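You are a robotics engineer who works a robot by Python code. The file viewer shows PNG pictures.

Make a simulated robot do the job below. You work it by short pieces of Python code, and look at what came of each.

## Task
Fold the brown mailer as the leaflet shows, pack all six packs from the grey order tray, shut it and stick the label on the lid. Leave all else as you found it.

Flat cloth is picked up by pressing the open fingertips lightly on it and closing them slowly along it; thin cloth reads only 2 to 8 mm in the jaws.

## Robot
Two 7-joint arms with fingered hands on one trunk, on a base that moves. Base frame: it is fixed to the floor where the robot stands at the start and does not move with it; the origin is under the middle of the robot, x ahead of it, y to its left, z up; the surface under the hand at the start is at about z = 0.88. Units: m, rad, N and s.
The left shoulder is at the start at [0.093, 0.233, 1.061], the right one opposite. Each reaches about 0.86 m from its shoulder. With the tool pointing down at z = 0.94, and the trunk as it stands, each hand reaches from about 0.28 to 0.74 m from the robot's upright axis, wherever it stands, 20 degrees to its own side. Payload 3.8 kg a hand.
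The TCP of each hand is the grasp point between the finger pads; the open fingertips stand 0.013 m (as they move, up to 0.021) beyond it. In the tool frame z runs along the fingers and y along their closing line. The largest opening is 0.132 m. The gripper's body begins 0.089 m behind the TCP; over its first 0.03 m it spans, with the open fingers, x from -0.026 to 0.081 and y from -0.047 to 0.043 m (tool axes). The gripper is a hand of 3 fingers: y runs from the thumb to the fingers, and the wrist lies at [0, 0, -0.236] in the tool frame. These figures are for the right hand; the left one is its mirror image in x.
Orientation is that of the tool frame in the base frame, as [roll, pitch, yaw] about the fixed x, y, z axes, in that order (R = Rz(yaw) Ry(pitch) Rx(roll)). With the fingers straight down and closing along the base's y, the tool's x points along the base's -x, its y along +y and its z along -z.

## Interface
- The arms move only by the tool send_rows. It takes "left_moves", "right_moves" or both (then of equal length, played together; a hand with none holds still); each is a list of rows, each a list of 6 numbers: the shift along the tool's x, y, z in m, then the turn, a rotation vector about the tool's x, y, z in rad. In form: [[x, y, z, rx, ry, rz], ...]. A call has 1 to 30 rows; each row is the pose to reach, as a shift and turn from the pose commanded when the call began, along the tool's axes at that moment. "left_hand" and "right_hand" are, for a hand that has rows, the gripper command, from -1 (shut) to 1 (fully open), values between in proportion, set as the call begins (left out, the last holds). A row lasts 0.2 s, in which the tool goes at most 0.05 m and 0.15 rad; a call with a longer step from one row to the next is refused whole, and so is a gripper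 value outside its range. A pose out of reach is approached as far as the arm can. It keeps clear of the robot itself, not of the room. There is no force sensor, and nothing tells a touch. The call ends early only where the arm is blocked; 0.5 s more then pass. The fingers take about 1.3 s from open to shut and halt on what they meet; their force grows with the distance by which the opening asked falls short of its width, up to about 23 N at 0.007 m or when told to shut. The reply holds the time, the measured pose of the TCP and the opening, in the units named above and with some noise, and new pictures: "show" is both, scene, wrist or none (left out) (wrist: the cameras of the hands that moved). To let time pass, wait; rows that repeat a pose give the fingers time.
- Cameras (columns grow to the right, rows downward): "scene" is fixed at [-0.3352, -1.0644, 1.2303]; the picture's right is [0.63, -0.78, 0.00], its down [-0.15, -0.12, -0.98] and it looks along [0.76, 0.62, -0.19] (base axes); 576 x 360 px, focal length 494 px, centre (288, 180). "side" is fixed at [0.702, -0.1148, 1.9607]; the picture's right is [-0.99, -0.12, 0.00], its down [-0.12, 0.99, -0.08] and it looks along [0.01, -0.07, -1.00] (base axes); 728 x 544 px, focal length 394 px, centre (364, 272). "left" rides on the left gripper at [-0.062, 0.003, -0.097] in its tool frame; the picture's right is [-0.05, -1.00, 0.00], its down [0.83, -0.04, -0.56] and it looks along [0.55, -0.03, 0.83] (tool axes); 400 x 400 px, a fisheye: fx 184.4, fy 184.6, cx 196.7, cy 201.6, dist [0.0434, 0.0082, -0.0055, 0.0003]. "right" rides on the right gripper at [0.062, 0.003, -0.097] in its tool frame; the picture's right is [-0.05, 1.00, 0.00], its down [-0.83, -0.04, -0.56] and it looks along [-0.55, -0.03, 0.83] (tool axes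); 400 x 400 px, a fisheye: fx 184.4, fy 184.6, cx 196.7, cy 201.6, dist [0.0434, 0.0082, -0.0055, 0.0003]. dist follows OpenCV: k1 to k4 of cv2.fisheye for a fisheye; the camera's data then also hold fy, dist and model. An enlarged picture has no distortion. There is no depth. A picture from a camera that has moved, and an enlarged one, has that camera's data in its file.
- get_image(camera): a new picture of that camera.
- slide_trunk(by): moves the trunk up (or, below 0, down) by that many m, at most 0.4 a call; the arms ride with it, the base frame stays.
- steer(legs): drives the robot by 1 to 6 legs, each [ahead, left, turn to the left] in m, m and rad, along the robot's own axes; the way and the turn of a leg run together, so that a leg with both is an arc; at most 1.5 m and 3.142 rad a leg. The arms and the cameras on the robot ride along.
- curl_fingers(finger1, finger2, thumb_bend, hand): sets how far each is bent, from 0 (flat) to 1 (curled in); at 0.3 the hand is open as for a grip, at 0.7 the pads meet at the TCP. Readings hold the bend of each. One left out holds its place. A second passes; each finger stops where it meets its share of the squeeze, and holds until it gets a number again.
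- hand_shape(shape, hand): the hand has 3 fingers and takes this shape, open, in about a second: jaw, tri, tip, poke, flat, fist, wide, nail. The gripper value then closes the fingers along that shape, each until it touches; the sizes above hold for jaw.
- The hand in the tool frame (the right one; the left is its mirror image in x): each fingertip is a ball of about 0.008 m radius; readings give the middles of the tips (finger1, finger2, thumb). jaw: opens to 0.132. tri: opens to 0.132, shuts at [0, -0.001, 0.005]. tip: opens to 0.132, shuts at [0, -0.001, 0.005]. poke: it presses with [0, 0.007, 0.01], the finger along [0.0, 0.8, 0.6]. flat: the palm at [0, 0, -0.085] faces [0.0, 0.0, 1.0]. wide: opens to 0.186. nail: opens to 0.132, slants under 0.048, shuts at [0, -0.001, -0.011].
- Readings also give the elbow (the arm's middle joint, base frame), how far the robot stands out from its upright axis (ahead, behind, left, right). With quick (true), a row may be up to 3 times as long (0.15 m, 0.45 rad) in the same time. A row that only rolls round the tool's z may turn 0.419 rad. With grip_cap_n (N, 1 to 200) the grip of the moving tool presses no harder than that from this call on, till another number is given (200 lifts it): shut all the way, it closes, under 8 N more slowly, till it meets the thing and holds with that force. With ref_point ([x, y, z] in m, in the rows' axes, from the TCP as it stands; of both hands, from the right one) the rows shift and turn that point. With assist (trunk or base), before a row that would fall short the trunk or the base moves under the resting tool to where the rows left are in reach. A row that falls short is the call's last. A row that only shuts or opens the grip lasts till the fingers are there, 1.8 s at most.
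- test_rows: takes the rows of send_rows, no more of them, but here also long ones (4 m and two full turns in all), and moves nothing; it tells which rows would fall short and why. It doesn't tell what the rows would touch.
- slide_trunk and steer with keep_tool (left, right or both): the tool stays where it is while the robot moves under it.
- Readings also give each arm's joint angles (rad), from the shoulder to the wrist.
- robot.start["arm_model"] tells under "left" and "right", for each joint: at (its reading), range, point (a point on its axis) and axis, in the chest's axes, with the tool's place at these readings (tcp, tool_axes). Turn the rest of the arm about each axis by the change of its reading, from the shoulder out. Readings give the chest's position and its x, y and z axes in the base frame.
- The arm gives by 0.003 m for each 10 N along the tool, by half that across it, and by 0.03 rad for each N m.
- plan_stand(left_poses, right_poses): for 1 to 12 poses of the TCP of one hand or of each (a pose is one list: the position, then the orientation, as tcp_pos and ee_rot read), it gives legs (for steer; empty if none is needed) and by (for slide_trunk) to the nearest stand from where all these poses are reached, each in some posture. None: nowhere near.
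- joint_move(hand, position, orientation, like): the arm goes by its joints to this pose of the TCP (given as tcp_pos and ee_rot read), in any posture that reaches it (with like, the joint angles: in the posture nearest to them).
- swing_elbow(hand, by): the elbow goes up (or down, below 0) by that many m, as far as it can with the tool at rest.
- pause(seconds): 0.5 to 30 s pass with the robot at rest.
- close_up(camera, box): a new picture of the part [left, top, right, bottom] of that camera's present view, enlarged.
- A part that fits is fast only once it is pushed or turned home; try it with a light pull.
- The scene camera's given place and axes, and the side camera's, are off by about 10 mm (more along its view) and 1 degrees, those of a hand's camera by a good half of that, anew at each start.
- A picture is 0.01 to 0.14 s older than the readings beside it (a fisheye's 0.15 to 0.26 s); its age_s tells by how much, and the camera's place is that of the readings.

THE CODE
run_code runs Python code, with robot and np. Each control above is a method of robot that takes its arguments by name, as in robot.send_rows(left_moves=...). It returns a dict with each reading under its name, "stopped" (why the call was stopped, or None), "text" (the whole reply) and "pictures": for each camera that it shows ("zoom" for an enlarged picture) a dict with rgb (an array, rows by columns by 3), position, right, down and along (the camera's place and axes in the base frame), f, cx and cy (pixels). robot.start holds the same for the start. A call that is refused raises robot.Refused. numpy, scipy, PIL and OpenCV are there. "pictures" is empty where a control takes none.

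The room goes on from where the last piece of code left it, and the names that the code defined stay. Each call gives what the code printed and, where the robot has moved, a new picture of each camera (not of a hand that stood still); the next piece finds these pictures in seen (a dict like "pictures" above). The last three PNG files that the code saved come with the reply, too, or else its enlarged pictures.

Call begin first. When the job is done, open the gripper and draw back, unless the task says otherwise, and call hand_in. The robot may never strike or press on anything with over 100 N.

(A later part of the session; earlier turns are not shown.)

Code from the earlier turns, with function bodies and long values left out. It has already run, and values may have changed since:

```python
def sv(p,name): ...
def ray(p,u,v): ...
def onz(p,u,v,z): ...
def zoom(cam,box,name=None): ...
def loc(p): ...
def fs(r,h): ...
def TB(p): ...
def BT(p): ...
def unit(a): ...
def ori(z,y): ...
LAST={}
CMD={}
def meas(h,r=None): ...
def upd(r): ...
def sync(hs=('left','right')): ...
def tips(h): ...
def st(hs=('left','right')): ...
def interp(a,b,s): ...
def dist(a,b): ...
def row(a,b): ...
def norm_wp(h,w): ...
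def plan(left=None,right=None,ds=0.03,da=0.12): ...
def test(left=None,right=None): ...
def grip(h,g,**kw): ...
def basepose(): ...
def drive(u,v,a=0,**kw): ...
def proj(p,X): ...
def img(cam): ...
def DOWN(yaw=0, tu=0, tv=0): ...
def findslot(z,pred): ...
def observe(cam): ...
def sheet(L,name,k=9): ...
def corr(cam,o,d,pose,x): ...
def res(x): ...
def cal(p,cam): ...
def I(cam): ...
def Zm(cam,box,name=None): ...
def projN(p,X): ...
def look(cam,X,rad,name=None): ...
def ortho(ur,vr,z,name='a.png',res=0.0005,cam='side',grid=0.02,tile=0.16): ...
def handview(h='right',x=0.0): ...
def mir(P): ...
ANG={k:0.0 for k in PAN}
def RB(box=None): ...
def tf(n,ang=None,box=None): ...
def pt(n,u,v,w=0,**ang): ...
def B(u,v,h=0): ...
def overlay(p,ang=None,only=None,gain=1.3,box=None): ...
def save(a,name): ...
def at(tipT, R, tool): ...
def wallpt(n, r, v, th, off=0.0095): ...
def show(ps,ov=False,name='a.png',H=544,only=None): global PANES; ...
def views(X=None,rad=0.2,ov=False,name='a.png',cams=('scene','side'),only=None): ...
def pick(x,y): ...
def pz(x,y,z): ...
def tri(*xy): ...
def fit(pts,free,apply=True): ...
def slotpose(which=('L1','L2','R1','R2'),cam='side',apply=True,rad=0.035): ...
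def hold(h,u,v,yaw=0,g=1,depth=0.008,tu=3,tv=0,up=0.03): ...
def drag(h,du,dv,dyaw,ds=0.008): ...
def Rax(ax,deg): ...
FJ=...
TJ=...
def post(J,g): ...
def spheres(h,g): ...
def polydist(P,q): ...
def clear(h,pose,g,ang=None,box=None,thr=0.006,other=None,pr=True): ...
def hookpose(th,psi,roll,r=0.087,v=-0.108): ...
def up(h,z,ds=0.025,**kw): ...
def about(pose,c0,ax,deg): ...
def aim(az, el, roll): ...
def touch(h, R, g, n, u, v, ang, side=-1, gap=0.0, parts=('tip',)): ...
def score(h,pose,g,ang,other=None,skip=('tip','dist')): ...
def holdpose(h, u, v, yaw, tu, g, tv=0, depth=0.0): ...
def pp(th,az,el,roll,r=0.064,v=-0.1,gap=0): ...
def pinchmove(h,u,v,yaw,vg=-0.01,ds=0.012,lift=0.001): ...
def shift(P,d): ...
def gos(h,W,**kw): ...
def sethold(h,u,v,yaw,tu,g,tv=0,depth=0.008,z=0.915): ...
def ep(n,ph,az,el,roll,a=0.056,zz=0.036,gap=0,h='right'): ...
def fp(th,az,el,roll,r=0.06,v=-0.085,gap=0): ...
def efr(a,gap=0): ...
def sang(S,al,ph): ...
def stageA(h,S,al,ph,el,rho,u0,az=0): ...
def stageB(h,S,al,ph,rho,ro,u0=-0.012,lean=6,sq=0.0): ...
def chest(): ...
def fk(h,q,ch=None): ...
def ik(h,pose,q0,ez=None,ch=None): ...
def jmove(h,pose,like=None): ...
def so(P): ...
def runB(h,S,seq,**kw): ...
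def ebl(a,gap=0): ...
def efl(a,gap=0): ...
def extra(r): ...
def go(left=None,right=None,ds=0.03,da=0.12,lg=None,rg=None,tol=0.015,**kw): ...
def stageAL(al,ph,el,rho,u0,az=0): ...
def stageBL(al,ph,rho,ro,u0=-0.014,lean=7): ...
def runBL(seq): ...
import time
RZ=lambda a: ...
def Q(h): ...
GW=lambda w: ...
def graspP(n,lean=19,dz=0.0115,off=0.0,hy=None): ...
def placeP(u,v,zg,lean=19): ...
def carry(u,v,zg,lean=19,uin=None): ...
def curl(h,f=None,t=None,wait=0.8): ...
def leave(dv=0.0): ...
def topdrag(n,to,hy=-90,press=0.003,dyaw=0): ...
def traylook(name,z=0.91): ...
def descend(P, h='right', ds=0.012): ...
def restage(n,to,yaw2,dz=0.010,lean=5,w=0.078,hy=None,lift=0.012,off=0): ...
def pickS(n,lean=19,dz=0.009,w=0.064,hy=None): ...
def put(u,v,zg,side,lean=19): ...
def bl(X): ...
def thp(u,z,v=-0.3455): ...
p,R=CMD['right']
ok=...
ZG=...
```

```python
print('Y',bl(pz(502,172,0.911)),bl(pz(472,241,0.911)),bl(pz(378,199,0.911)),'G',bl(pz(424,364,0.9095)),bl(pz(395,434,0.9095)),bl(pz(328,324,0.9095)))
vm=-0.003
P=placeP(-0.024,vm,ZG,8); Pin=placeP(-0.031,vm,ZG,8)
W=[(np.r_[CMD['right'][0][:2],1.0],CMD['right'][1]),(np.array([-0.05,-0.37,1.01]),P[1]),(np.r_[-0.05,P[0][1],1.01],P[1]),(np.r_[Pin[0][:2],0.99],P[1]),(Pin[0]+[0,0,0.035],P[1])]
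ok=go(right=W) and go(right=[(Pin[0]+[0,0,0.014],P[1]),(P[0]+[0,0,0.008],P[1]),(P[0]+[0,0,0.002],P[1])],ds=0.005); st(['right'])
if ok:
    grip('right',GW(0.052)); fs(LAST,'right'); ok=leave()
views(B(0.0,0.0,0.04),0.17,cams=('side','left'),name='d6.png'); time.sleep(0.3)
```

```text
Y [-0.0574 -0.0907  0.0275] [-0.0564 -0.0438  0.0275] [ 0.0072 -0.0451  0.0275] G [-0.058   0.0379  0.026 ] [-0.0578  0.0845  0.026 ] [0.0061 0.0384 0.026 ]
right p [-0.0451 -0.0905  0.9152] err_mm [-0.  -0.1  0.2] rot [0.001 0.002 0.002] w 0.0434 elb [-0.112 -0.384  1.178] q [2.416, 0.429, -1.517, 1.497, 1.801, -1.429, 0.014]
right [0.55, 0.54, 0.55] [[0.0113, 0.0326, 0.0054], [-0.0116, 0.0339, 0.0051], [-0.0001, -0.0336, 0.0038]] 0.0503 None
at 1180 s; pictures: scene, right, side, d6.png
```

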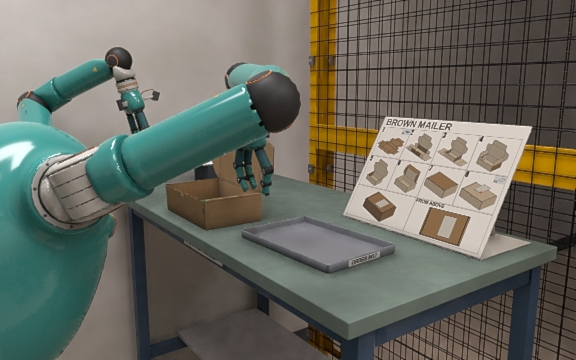

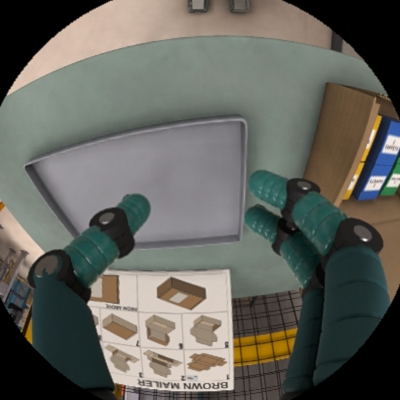

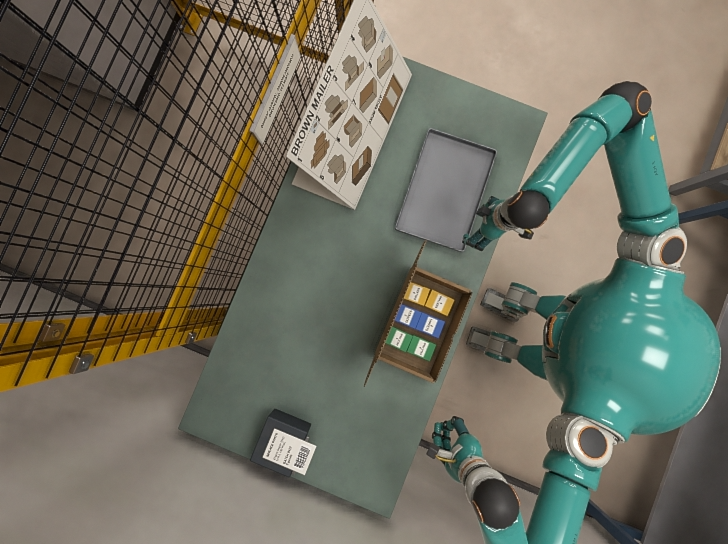

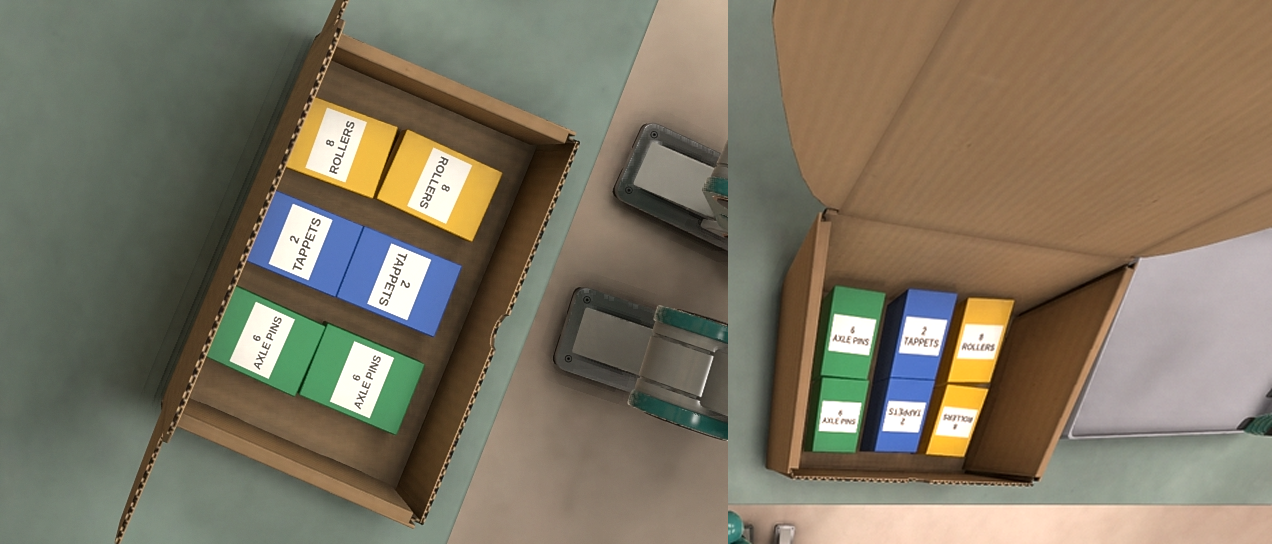

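```python
fit([('front',-0.1505,-0.1215,578,142),('front',-0.1505,0.1215,423,521),('flapL',0.276,0.177,119,541),('base',-0.077,-0.1165,535,145),('base',-0.077,0.1165,399,486)],['u','v','yaw','front','back'])
def tuckP(phi,lid=0,a=0.047,v=-0.088,el=0):
    Rn,t=tf('tuck',dict(tuck=phi,lid=lid)); X=Rn@np.array([0.3045+a,v,0])+t
    z=Rn[:,1]*np.cos(np.radians(el))-Rn[:,0]*np.sin(np.radians(el)); y=-Rn[:,2]
    R=np.column_stack([np.cross(y,z),y,z]); return at(X,R,[0,0,0.0047])
HP=holdpose('left',-0.012,-0.003,0,25,-0.8); HP=(HP[0]+[0,0,0.029],HP[1]); print(HP[0])
clear('left',HP,-0.8,ang=dict(tuck=100),thr=0.02)
q,d,e=ik('left',HP,Q('left'),ez=1.17); print('L',np.round(q,2),d,e)
q=Q('right')
for phi in (0,30,60,90,105):
    P=tuckP(phi); q,d,e=ik('right',P,q,ez=1.12); print(phi,np.round(P[0],3),np.round(q,2),np.round(d,4),e); clear('right',P,-0.95,ang=dict(tuck=phi),other=('left',HP,-0.8),thr=0.012)
```

```text
{'u': -0.0201, 'v': -0.0883, 'yaw': -0.8019, 'front': 86.4895, 'back': 87.2682} res [1.1 0.4 0.4 0.8 0.9]
[-0.0321 -0.0911  0.9303]
    
L [ 2.25  1.22 -1.42  2.29 -1.7   1.44  0.  ] (np.float64(6.591074312863847e-07), np.float64(1.8461651296735223e-06)) [-0.171   0.2057  1.17  ]
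0 [ 0.07  -0.182  1.158] [ 1.87  1.08 -0.97  1.54  2.85 -0.71  0.46] [0.0002 0.0014] [-0.1366 -0.6238  1.0811]
    f1tip/tuck:-5 f2tip/tuck:-4 thtip/tuck:-4 thdist/tuck:-2 f2dist/tuck:-1 f1dist/tuck:-1 thmid/tuck:11
30 [ 0.046 -0.182  1.153] [ 1.84  1.13 -0.97  1.66  2.85 -0.64 -0.05] [0.0003 0.0016] [-0.146  -0.638   1.0795]
    f2tip/tuck:-5 f1tip/tuck:-5 thtip/tuck:-4 thdist/tuck:-2 f1dist/tuck:-1 f2dist/tuck:-1 thmid/tuck:11
60 [ 0.028 -0.182  1.136] [ 1.79  1.16 -0.96  1.75  2.85 -0.58 -0.59] [0.0003 0.002 ] [-0.1536 -0.6488  1.0715]
    f1tip/tuck:-5 f2tip/tuck:-5 thtip/tuck:-4 thdist/tuck:-2 f2dist/tuck:-1 f1dist/tuck:-1 thmid/tuck:11
90 [ 0.021 -0.182  1.113] [ 1.73  1.17 -0.95  1.8   2.85 -0.55 -1.16] [0.0004 0.0026] [-0.1575 -0.654   1.0586]
    thtip/tuck:-5 f1tip/tuck:-5 f2tip/tuck:-4 thdist/tuck:-2 f2dist/tuck:-1 f1dist/tuck:-1 thmid/tuck:11
105 [ 0.022 -0.182  1.101] [ 1.7   1.16 -0.95  1.8   2.85 -0.55 -1.45] [0.0004 0.0029] [-0.1578 -0.6542  1.0512]
    f1tip/tuck:-5 f2tip/tuck:-5 thtip/tuck:-5 thdist/tuck:-2 f1dist/tuck:-1 f2dist/tuck:-1 thmid/tuck:11
at 1180 s; pictures: none, as the robot has not moved
```

```python
for el in (0,15,30):
    print('el',el)
    q=Q('right')
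    for phi in (0,60,105):
        P=tuckP(phi,el=el); q,d,e=ik('right',P,q,ez=1.06); print(phi,np.round(P[0],3),np.round(q,2),np.round(d,4),e)
    P0=tuckP(0,el=el); pre=(P0[0]-P0[1][:,2]*0.07,P0[1])
    test(right=[(np.array([0.0,-0.36,1.12]),aim(90,50,130)),pre,P0]+[tuckP(p,el=el) for p in (30,60,90,105)])
```

```text
el 0
0 [ 0.07  -0.182  1.158] [ 1.79  1.04 -0.84  1.53  2.7  -0.74  0.57] [0. 0.] [-0.1328 -0.6187  1.06  ]
60 [ 0.028 -0.182  1.136] [ 1.74  1.14 -0.89  1.75  2.77 -0.59 -0.53] [0. 0.] [-0.1519 -0.6468  1.0599]
105 [ 0.022 -0.182  1.101] [ 1.7   1.16 -0.94  1.8   2.85 -0.55 -1.45] [0.0001 0.0004] [-0.1578 -0.6541  1.0501]
every row is in reach
right fingertips at the last pose, as now bent (base frame): [[0.548, -0.155, 1.131], [0.57, -0.162, 1.136], [0.573, -0.164, 1.066]]
el 15
0 [ 0.07  -0.182  1.159] [ 1.83  0.91 -0.61  1.43  2.2  -1.08  0.96] [0. 0.] [-0.1143 -0.5834  1.0601]
60 [ 0.027 -0.182  1.137] [ 1.71  1.16 -0.74  1.93  1.98 -0.53  0.28] [0. 0.] [-0.158  -0.6546  1.06  ]
105 [ 0.021 -0.181  1.1  ] [ 1.69  1.25 -1.    2.05  2.82 -0.1  -1.41] [0. 0.] [-0.1758 -0.675   1.0592]
every row is in reach
right fingertips at the last pose, as now bent (base frame): [[0.549, -0.153, 1.131], [0.569, -0.165, 1.136], [0.572, -0.164, 1.066]]
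el 30
0 [ 0.07  -0.182  1.16 ] [ 1.89  0.65 -0.29  1.28  1.75 -1.57  1.14] [0. 0.] [-0.0911 -0.5088  1.0602]
60 [ 0.026 -0.181  1.137] [ 1.74  1.09 -0.63  2.06  1.38 -0.8   0.89] [0. 0.] [-0.1458 -0.6384  1.06  ]
105 [ 0.02  -0.181  1.1  ] [ 1.7   1.24 -1.05  2.26 -0.13 -0.38  1.53] [0. 0.] [-0.174  -0.673   1.0598]
every row is in reach
right fingertips at the last pose, as now bent (base frame): [[0.551, -0.15, 1.131], [0.567, -0.168, 1.135], [0.572, -0.164, 1.066]]
at 1180 s; pictures: scene, side
```

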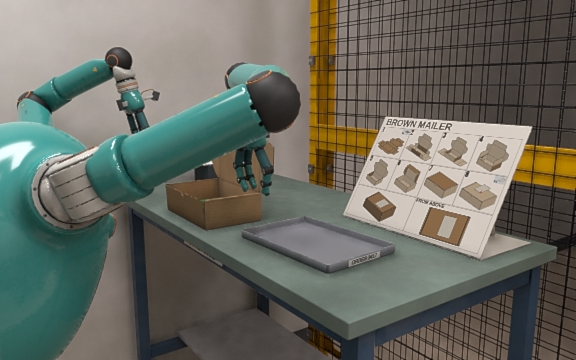

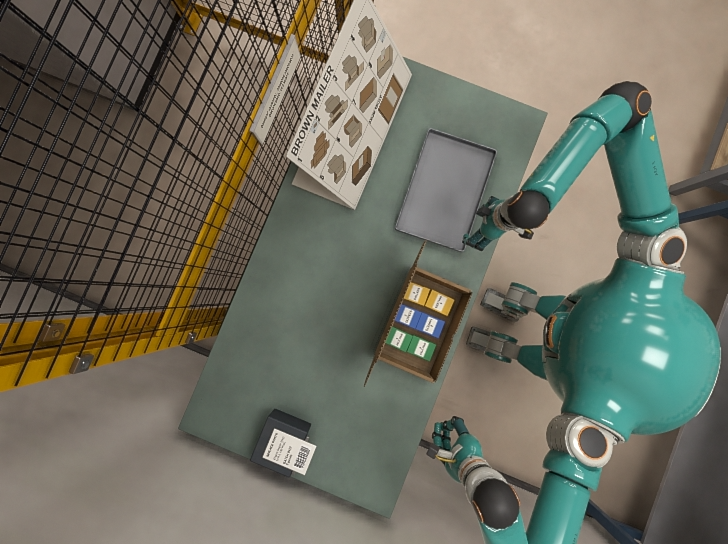

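```python
EL=8
P0=tuckP(0,el=EL); pre=(P0[0]-P0[1][:,2]*0.06,P0[1])
ok=go(right=[(np.array([0.0,-0.36,1.12]),aim(90,50,130)),pre],rg=GW(0.04),grip_cap_n=200); st(['right'])
ok=ok and go(left=[(np.array([-0.07,-0.06,1.03]),HP[1]),(HP[0]+[0,0,0.05],HP[1])],lg=-0.8) and go(left=(HP[0]+[0,0,0.008],HP[1]),ds=0.015)
print(tips('left'))
ok=ok and go(left=(HP[0]+[0,0,-0.006],HP[1]),ds=0.004); print(tips('left'))
ok=ok and go(right=P0,ds=0.015); st()
views(P0[0]+[0,0.03,-0.08],0.2,ov=False,name='d7.png',cams=('scene','side','right')); time.sleep(0.3)
```

```text
right p [ 0.0714 -0.2434  1.1655] err_mm [ 1.7 -1.7 -1.2] rot [ 0.002 -0.     0.004] w 0.04 elb [-0.15  -0.644  1.085] q [1.813, 1.145, -0.801, 1.475, 2.632, -0.958, 0.66]
[[-0.0183 -0.0795  0.941 ]
 [-0.0408 -0.0804  0.9302]
 [-0.03   -0.1099  0.937 ]]
[[-0.0184 -0.0784  0.9308]
 [-0.0408 -0.079   0.9208]
 [-0.0302 -0.1088  0.9266]]
left p [-0.0329 -0.0928  0.929 ] err_mm [-0.8 -1.6  4.7] rot [ 0.003 -0.006  0.002] w 0.014 elb [-0.151  0.206  1.109] q [2.007, 1.155, -1.1, 2.283, -1.752, 1.653, -0.021]
right p [ 0.0702 -0.1852  1.1583] err_mm [-0. -3. -0.] rot [ 0.001 -0.004  0.004] w 0.04 elb [-0.123 -0.606  1.062] q [1.836, 0.998, -0.747, 1.475, 2.442, -0.897, 0.792]
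at 1191 s; pictures: scene, right, left, side
```

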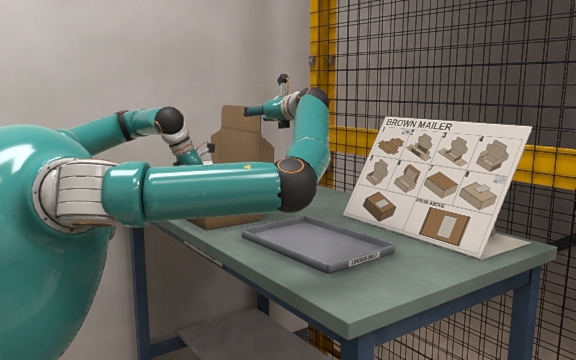

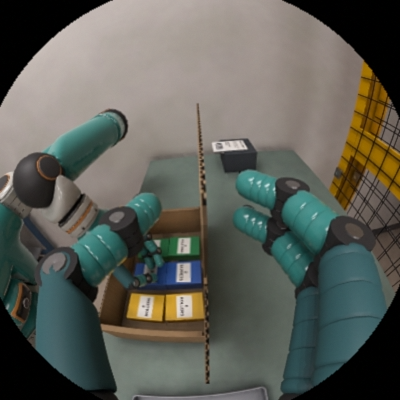

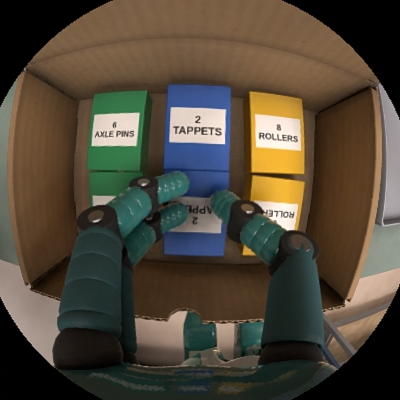

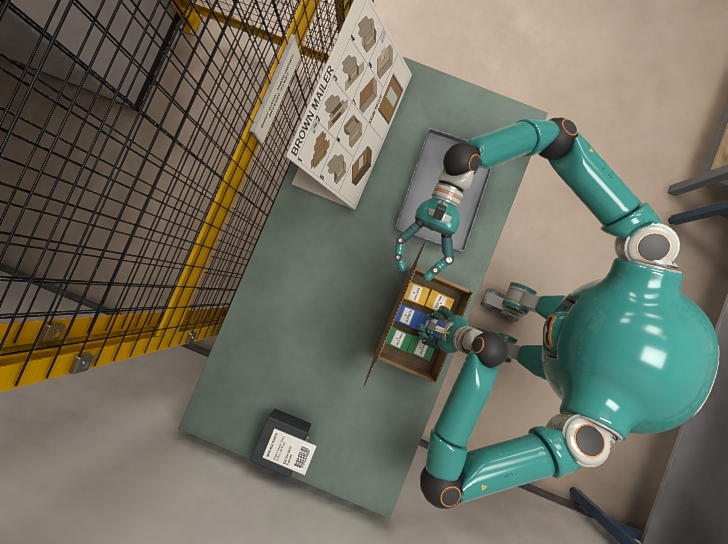

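```python
grip('right',-1); fs(LAST,'right')
ok=go(right=[tuckP(p,el=EL) for p in range(5,51,5)],ds=0.005,da=0.06); st(); fs(LAST,'right')
views(B(0.05,-0.03,0.2),0.16,ov=False,name='d7.png',cams=('scene','side')); time.sleep(0.3)
```

```text
right [0.7, 0.7, 0.71] [[0.0124, 0.008, 0.0044], [-0.0125, 0.008, 0.0044], [-0.0003, -0.0064, 0.0034]] 0.0005 None
left p [-0.0329 -0.0932  0.9289] err_mm [-0.8 -2.1  4.6] rot [ 0.002 -0.008  0.002] w 0.0146 elb [-0.152  0.206  1.115] q [2.002, 1.155, -1.103, 2.283, -1.758, 1.649, -0.021]
right p [ 0.0307 -0.1839  1.1477] err_mm [-2.2 -2.2  4.6] rot [ 0.007 -0.002 -0.002] w 0.0006 elb [-0.142 -0.632  1.025] q [1.646, 1.042, -0.586, 1.801, 2.143, -0.689, 0.227]
right [0.69, 0.71, 0.71] [[0.0125, 0.0108, 0.0054], [-0.012, 0.0062, 0.0052], [-0.0004, -0.0057, 0.0038]] 0.0006 None
at 1197 s; pictures: scene, right, side, d7.png
```

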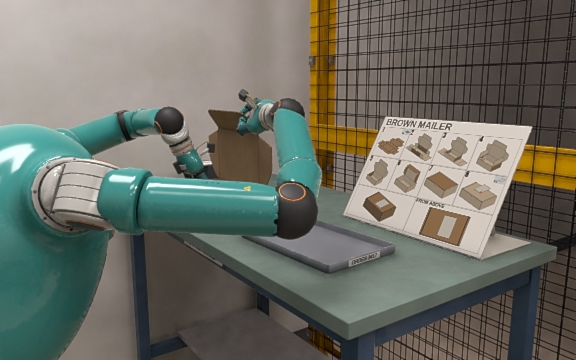

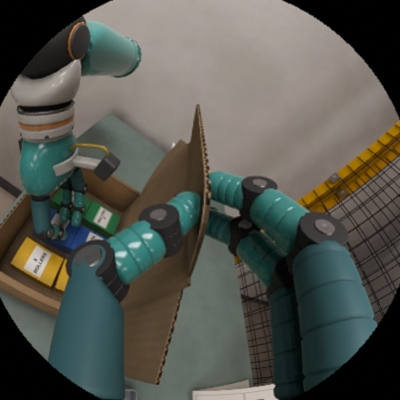

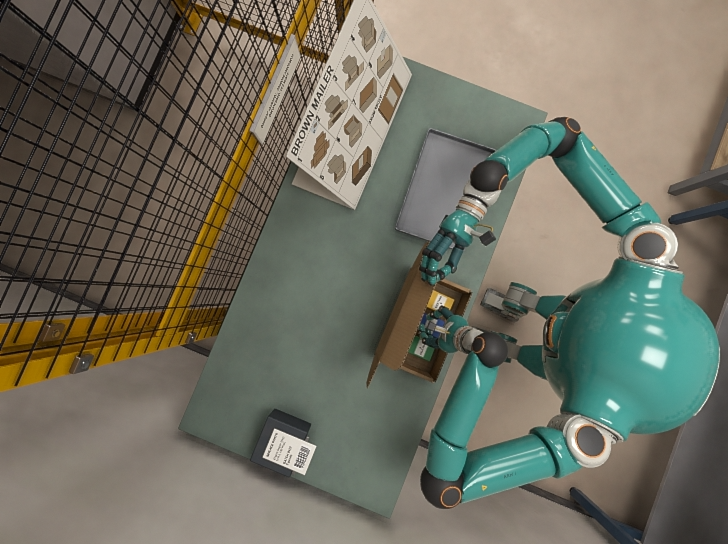

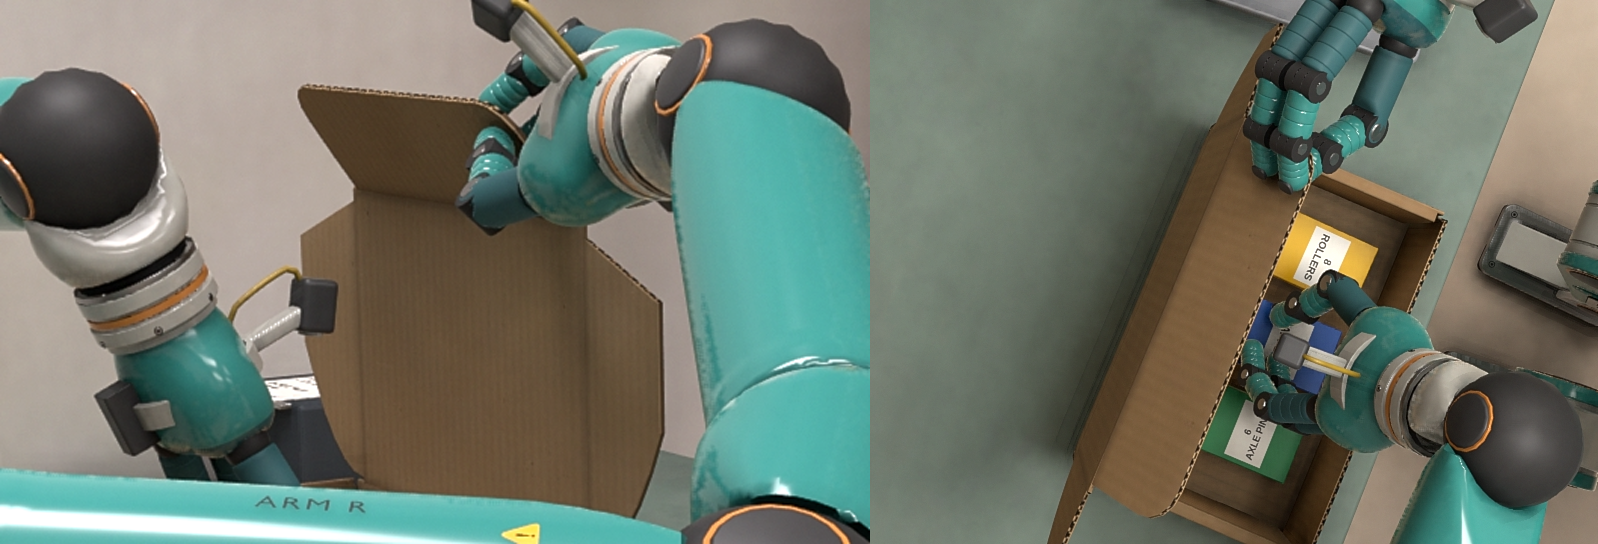

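```python
ok=go(right=[tuckP(p,el=EL) for p in range(55,81,5)],ds=0.005,da=0.06); st(['right'])
if ok and BT(LAST['right_elbow'])[2]>0.99:
    ok=go(right=[tuckP(p,el=EL) for p in (85,90,95,100,104)],ds=0.005,da=0.06)
st(); fs(LAST,'right')
views(B(0.05,-0.03,0.2),0.16,ov=False,name='d7.png',cams=('scene','side')); time.sleep(0.3)
```

```text
right p [ 0.0203 -0.1837  1.1219] err_mm [-1.1 -2.2  0.7] rot [ 0.005 -0.002 -0.003] w 0.0006 elb [-0.154 -0.636  0.984] q [1.494, 1.0, -0.496, 1.913, 1.997, -0.618, -0.232]
left p [-0.0328 -0.0932  0.9291] err_mm [-0.7 -2.   4.8] rot [ 0.002 -0.008  0.002] w 0.0141 elb [-0.152  0.202  1.111] q [2.005, 1.155, -1.101, 2.283, -1.754, 1.653, -0.021]
right p [ 0.0203 -0.1837  1.1219] err_mm [-1.1 -2.2  0.7] rot [ 0.005 -0.002 -0.003] w 0.0006 elb [-0.154 -0.636  0.984] q [1.494, 1.0, -0.496, 1.913, 1.997, -0.618, -0.232]
right [0.7, 0.7, 0.71] [[0.012, 0.0092, 0.0042], [-0.0118, 0.006, 0.0048], [-0.0004, -0.0057, 0.0038]] 0.0006 None
at 1200 s; pictures: scene, right, side, d7.png
```

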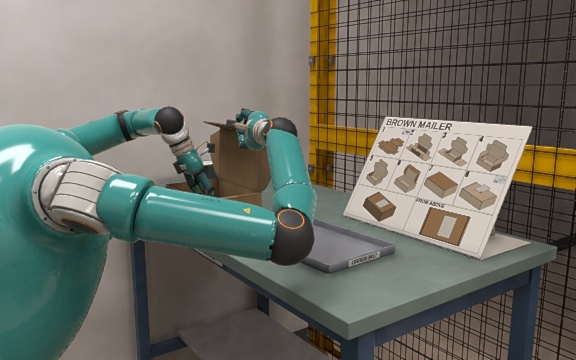

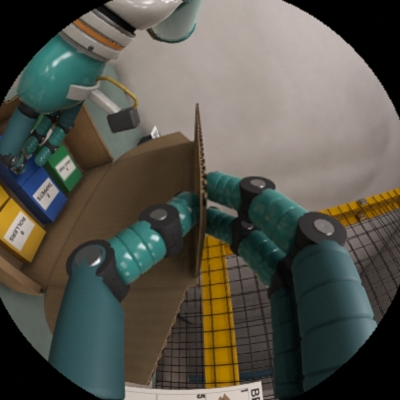

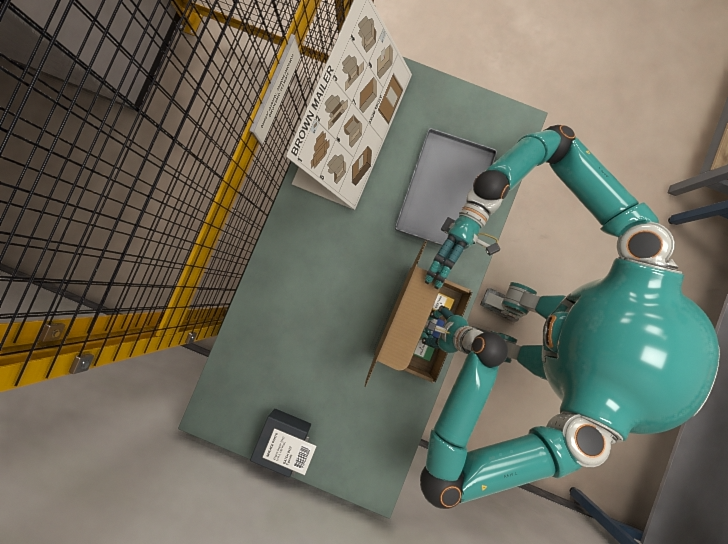

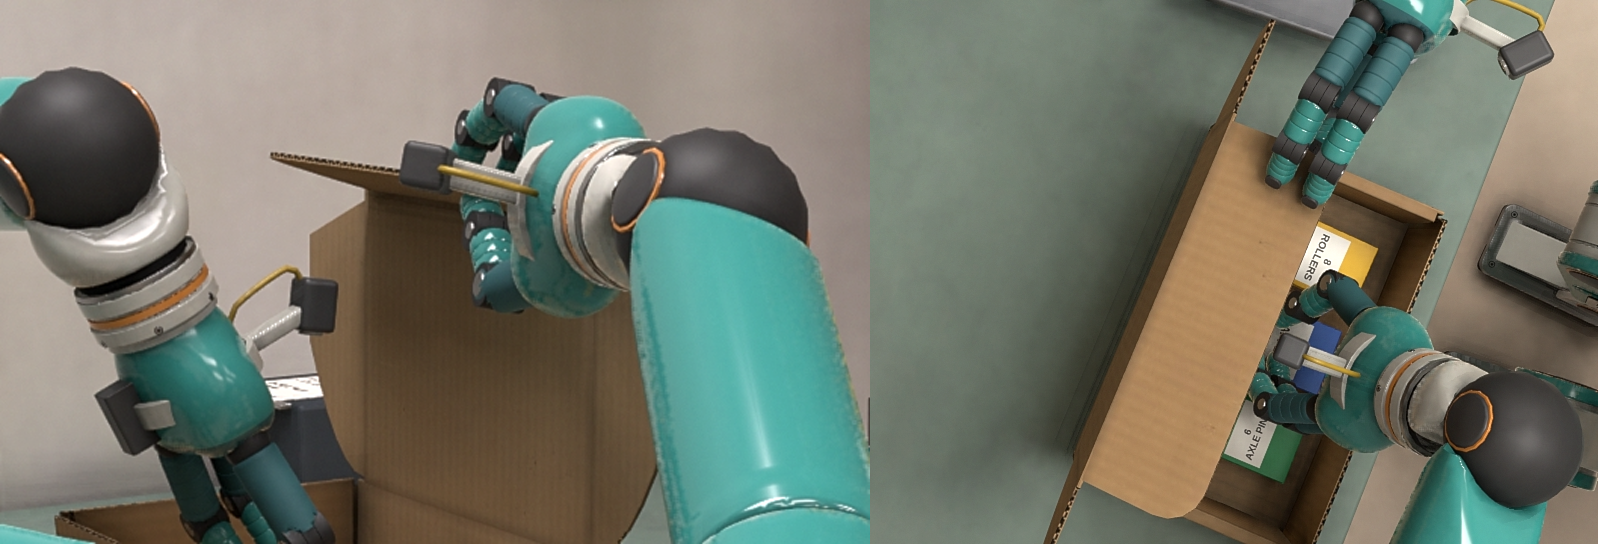

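```python
r=upd(robot.swing_elbow(hand='right',by=0.07)); print(r['stopped']); st(['right'])
ok=go(right=[tuckP(p,el=EL) for p in (85,90,95,100,105)],ds=0.005,da=0.06); st(['right'])
p1=look('scene',B(0.05,-0.03,0.2),0.13)
ok=ok and go(right=[tuckP(p,el=EL) for p in (100,95,90,85,80,75,70)],ds=0.005,da=0.09)
if ok:
    grip('right',GW(0.04)); P=CMD['right']; ok=go(right=(P[0]-P[1][:,2]*0.06,P[1]),ds=0.015)
st()
p2=look('scene',B(0.05,-0.03,0.2),0.13); show([p1,p2],name='d7.png'); time.sleep(0.3)
```

```text
None
right p [ 0.0208 -0.1845  1.1213] err_mm [-0.6 -3.   0.1] rot [ 0.003  0.    -0.003] w 0.0004 elb [-0.162 -0.66   1.05 ] q [1.682, 1.189, -0.831, 1.92, 2.438, -0.407, -0.559]
right p [ 0.0207 -0.1845  1.1032] err_mm [-0.6 -3.   2.6] rot [0.002 0.003 0.001] w 0.0004 elb [-0.165 -0.656  1.004] q [1.515, 1.1, -0.681, 1.93, 2.32, -0.426, -0.977]
left p [-0.0325 -0.093   0.929 ] err_mm [-0.4 -1.8  4.7] rot [ 0.002 -0.008  0.002] w 0.0143 elb [-0.152  0.206  1.11 ] q [2.005, 1.155, -1.101, 2.283, -1.754, 1.653, -0.021]
right p [ 0.014  -0.2408  1.1323] err_mm [-1.5  0.1 -0.1] rot [-0.001 -0.002 -0.003] w 0.0408 elb [-0.196 -0.692  1.04 ] q [1.534, 1.283, -0.609, 1.925, 2.47, -0.586, -0.379]
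at 1209 s; pictures: scene, right, side, d7.png
```

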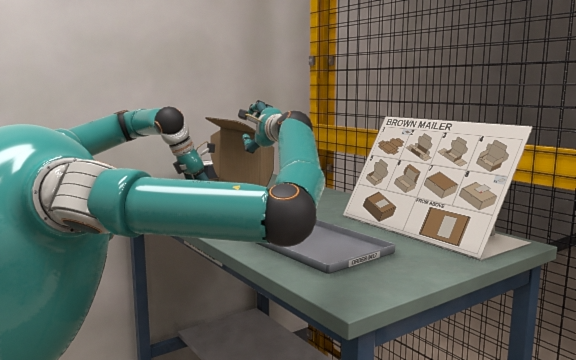

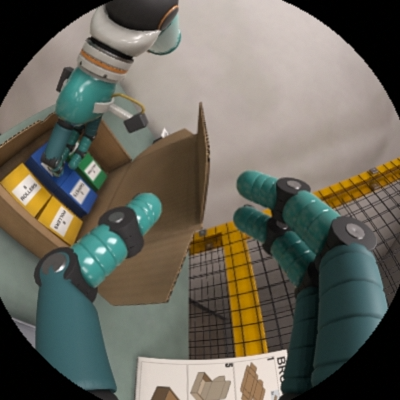

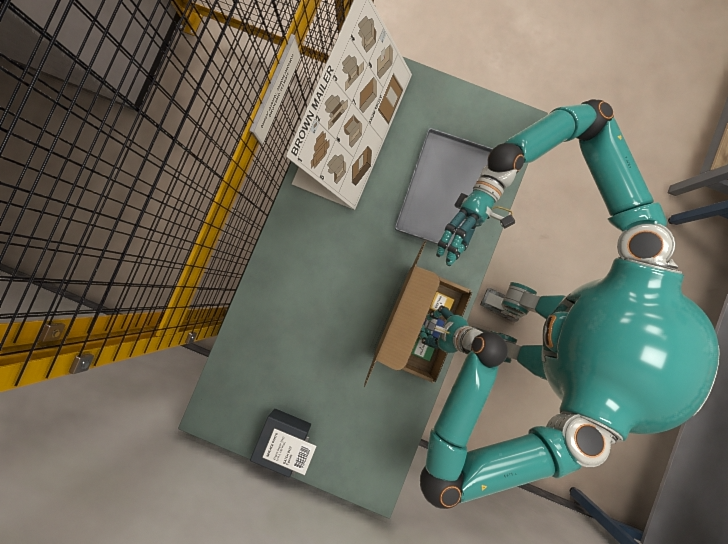

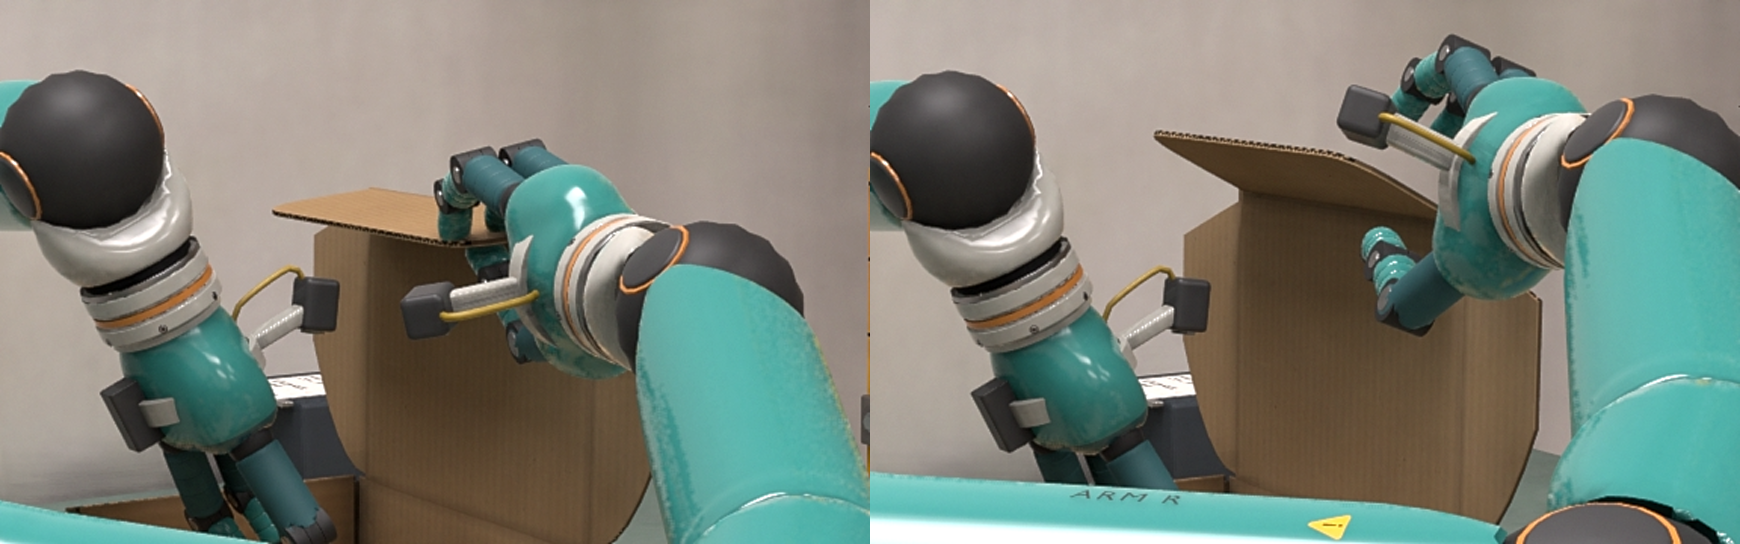

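```python
ANG['tuck']=66
print(np.round(post(FJ,-1),4).tolist(),np.round(post(TJ,-1),4).tolist())
def flapP(h,phi,lid=0,s=0.066,a=0.052,el=15,gap=0.0,daz=None):
    sg=-1 if h=='right' else 1; n='flapR' if h=='right' else 'flapL'
    daz=max(0,phi-70)*0.7 if daz is None else daz
    R=aim(-sg*(90-daz),el,-sg*90)
    return touch(h,R,-1,n,0.1515+s,sg*(0.1135+a),{n:phi,'lid':lid},gap=gap)
q=Q('right')
for phi in (0,20,40,60,80,103):
    P=flapP('right',phi); q,d,e=ik('right',P,q,ez=1.08); print(phi,np.round(P[0],3),np.round(q,2),np.round(d,4),e); clear('right',P,-1,ang=dict(flapR=phi),other=('left',HP,-0.8),thr=0.004)
P0=flapP('right',0,gap=0.012)
W=[(np.array([0.02,-0.33,1.11]),CMD['right'][1]),(np.array([0.09,-0.32,1.05]),P0[1]),P0]
test(right=W+[flapP('right',p) for p in (0,20,40,60,80,103)])
```

```text
[[0.0365, -0.038], [0.0205, -0.0075], [0.003, 0.0046]] [[-0.036, -0.041], [-0.015, -0.0155], [-0.003, 0.003]]
0 [ 0.084 -0.26   1.022] [ 1.84  1.23 -1.21  1.51  2.85 -0.88 -1.33] [0.     0.0001] [-0.1634 -0.6612  1.0777]
    f1mid/flapR:-2 f1dist/flapR:-1 f1tip/flapR:0
20 [ 0.066 -0.26   1.023] [ 1.82  1.28 -1.2   1.6   2.85 -0.83 -1.32] [0. 0.] [-0.1735 -0.6722  1.08  ]
    f1dist/flapR:-0 f1tip/flapR:-0 f1mid/flapR:2
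40 [ 0.049 -0.254  1.023] [ 1.8   1.31 -1.18  1.69  2.83 -0.78 -1.28] [0. 0.] [-0.1799 -0.6788  1.08  ]
    f1tip/flapR:0 f1dist/flapR:0
60 [ 0.035 -0.242  1.024] [ 1.8   1.31 -1.16  1.76  2.8  -0.72 -1.25] [0. 0.] [-0.1814 -0.6803  1.08  ]
    f1tip/flapR:-0 f1dist/flapR:1
80 [ 0.025 -0.227  1.024] [ 1.77  1.35 -1.13  1.92  2.64 -0.5  -1.04] [0. 0.] [-0.1906 -0.689   1.08  ]
    f1tip/flapR:-0 f1dist/flapR:1
103 [ 0.02  -0.209  1.025] [ 1.76  1.36 -1.09  2.18  1.32 -0.29  0.36] [0. 0.] [-0.1936 -0.6918  1.0799]
    f1tip/flapR:0 f1dist/flapR:1
every row is in reach
right fingertips at the last pose, as now bent (base frame): [[0.553, -0.175, 1.049], [0.571, -0.19, 1.049], [0.552, -0.195, 0.995]]
at 1209 s; pictures: scene, side
```

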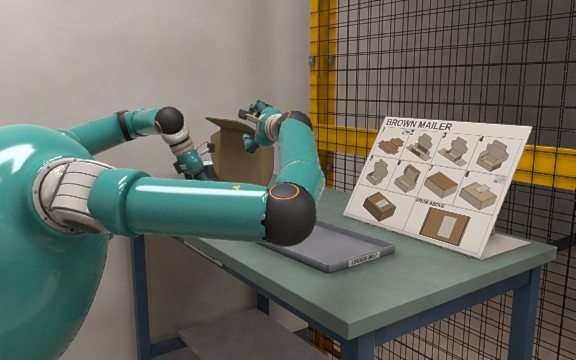

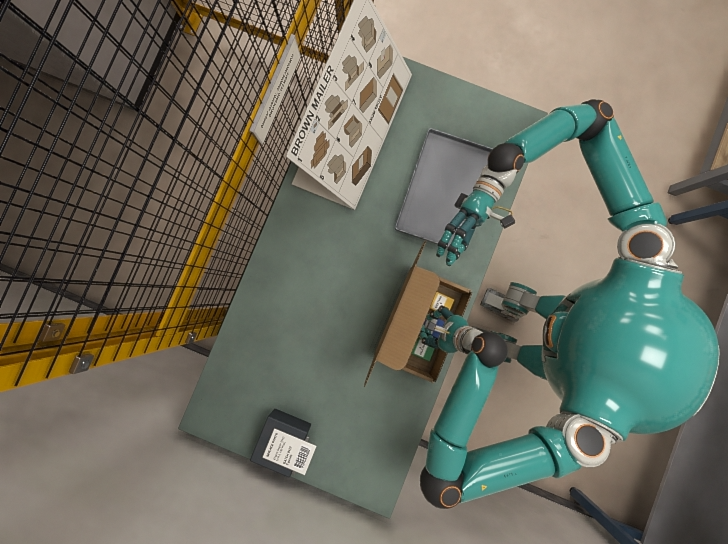

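```python
FE=20
P0=flapP('right',0,gap=0.012,el=FE)
ok=go(right=[(np.array([0.02,-0.33,1.11]),CMD['right'][1]),(np.array([0.09,-0.32,1.05]),P0[1]),P0],rg=-1); st(['right']); fs(LAST,'right')
if BT(LAST['right_elbow'])[2]<1.06: upd(robot.swing_elbow(hand='right',by=0.05)); st(['right'])
ok=ok and go(right=[flapP('right',p,el=FE) for p in range(0,56,5)],ds=0.007); st()
views(B(0.05,-0.08,0.13),0.16,ov=False,name='d7.png',cams=('left','side')); time.sleep(0.3)
```

```text
right p [ 0.0967 -0.2613  1.0191] err_mm [ 0.5 -0.5 -2.5] rot [-0.    -0.004  0.006] w 0.0003 elb [-0.142 -0.624  0.984] q [1.538, 0.951, -0.508, 1.419, 2.155, -1.197, -0.894]
right [0.72, 0.72, 0.7] [[0.0129, 0.002, 0.0039], [-0.012, 0.0025, 0.0039], [-0.0003, -0.0024, 0.0035]] 0.0003 None
right p [ 0.0957 -0.2617  1.0202] err_mm [-0.4 -0.9 -1.4] rot [-0.    -0.004  0.004] w 0.0003 elb [-0.149 -0.642  1.036] q [1.681, 1.103, -0.846, 1.428, 2.443, -1.04, -1.051]
left p [-0.0315 -0.0933  0.9298] err_mm [ 0.6 -2.2  5.5] rot [ 0.003 -0.006  0.002] w 0.0141 elb [-0.154  0.205  1.107] q [2.004, 1.155, -1.101, 2.283, -1.754, 1.653, -0.021]
right p [ 0.0385 -0.2471  1.0234] err_mm [ 0.7 -1.5 -1. ] rot [-0.002 -0.004  0.004] w 0.0003 elb [-0.172 -0.672  1.039] q [1.627, 1.22, -0.836, 1.723, 2.424, -0.88, -0.932]
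at 1216 s; pictures: scene, right, side, d7.png
```

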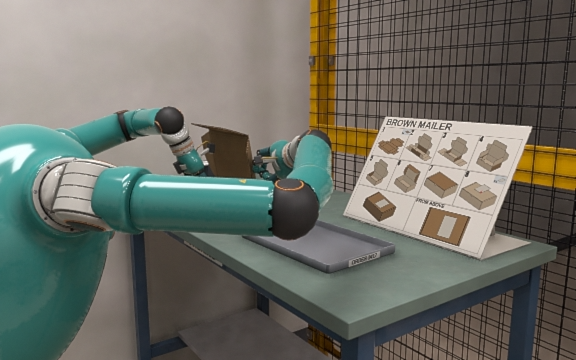

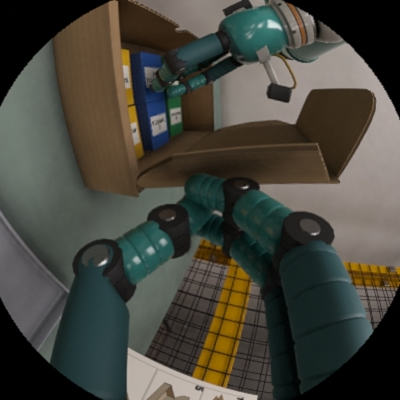

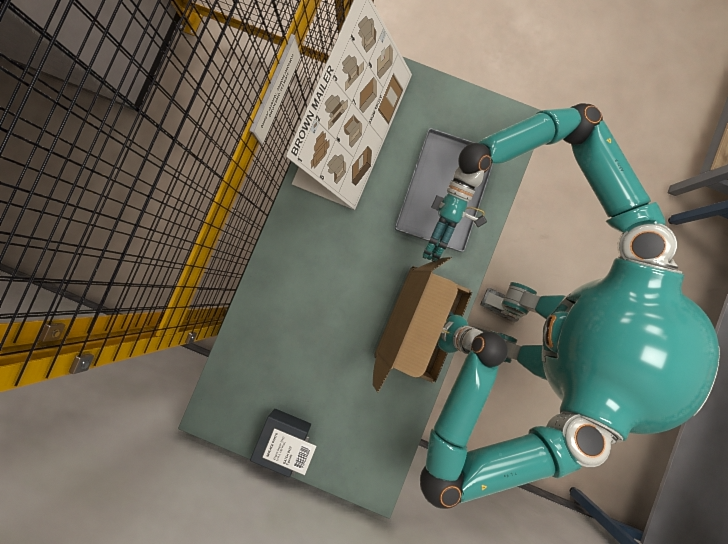

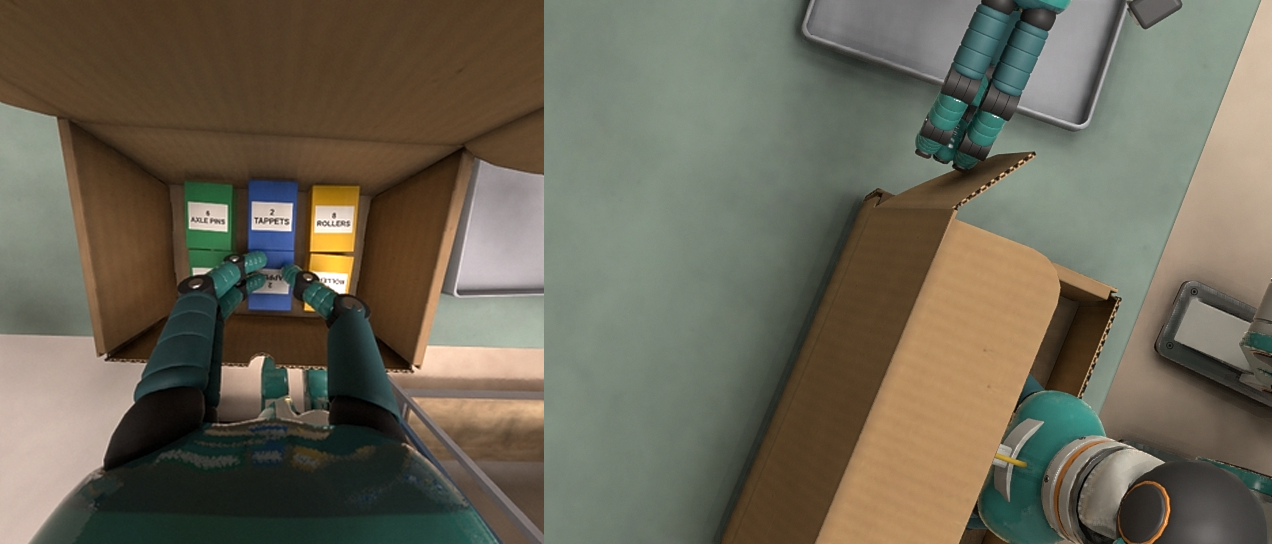

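```python
fit([('flapR',0.276,-0.177,1035,153),('lid',0.297,-0.1135,953,208),('front',-0.1505,-0.1215,1120,298),('lid',0.3045,-0.109,958,220)],['u','v','lid','flapR'],apply=False)
T=tips('right')[0]
for lid,phi in ((14,38),(17,35)):
    Rn,t=tf('flapR',dict(lid=lid,flapR=phi)); print(Rn.T@(T-t))
print(CMD['right'][0])
for lid,phi in ((15,50),(13,65),(10,80),(6,100)): print(flapP('right',phi,lid,a=0.044,el=FE)[0])
```

```text
{'u': -0.0197, 'v': -0.0876, 'lid': 15.5029, 'flapR': 37.3523} res [0.5 1.3 0.2 1.3]
[ 0.2222 -0.1583 -0.0102]
[ 0.2231 -0.1566 -0.0109]
[ 0.0378 -0.2456  1.0244]
[ 0.0308 -0.2434  1.0153]
[ 0.0248 -0.235   1.0152]
[ 0.0216 -0.2262  1.0169]
[ 0.0208 -0.2134  1.02  ]
at 1216 s; pictures: none, as the robot has not moved
```

```python
path=[(15,44),(15,50),(14,57),(13,65),(12,72),(10,80),(8,90),(6,100),(6,103)]
ok=go(right=[flapP('right',phi,lid,s=0.071,a=0.045,el=FE,daz=max(0,phi-70)*0.5) for lid,phi in path],ds=0.006); st()
views(B(0.05,-0.08,0.13),0.16,ov=False,name='d7.png',cams=('left','side')); time.sleep(0.3)
```

```text
left p [-0.0317 -0.093   0.9301] err_mm [ 0.3 -1.8  5.8] rot [ 0.003 -0.008  0.002] w 0.0132 elb [-0.154  0.205  1.107] q [2.002, 1.155, -1.103, 2.283, -1.758, 1.651, -0.021]
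right p [ 0.0196 -0.2107  1.0223] err_mm [-0.7 -0.7 -2.6] rot [-0.001 -0.002  0.005] w 0.0003 elb [-0.19  -0.685  1.096] q [1.85, 1.349, -1.157, 2.068, 1.981, -0.377, -0.293]
at 1221 s; pictures: scene, right, side, d7.png
```

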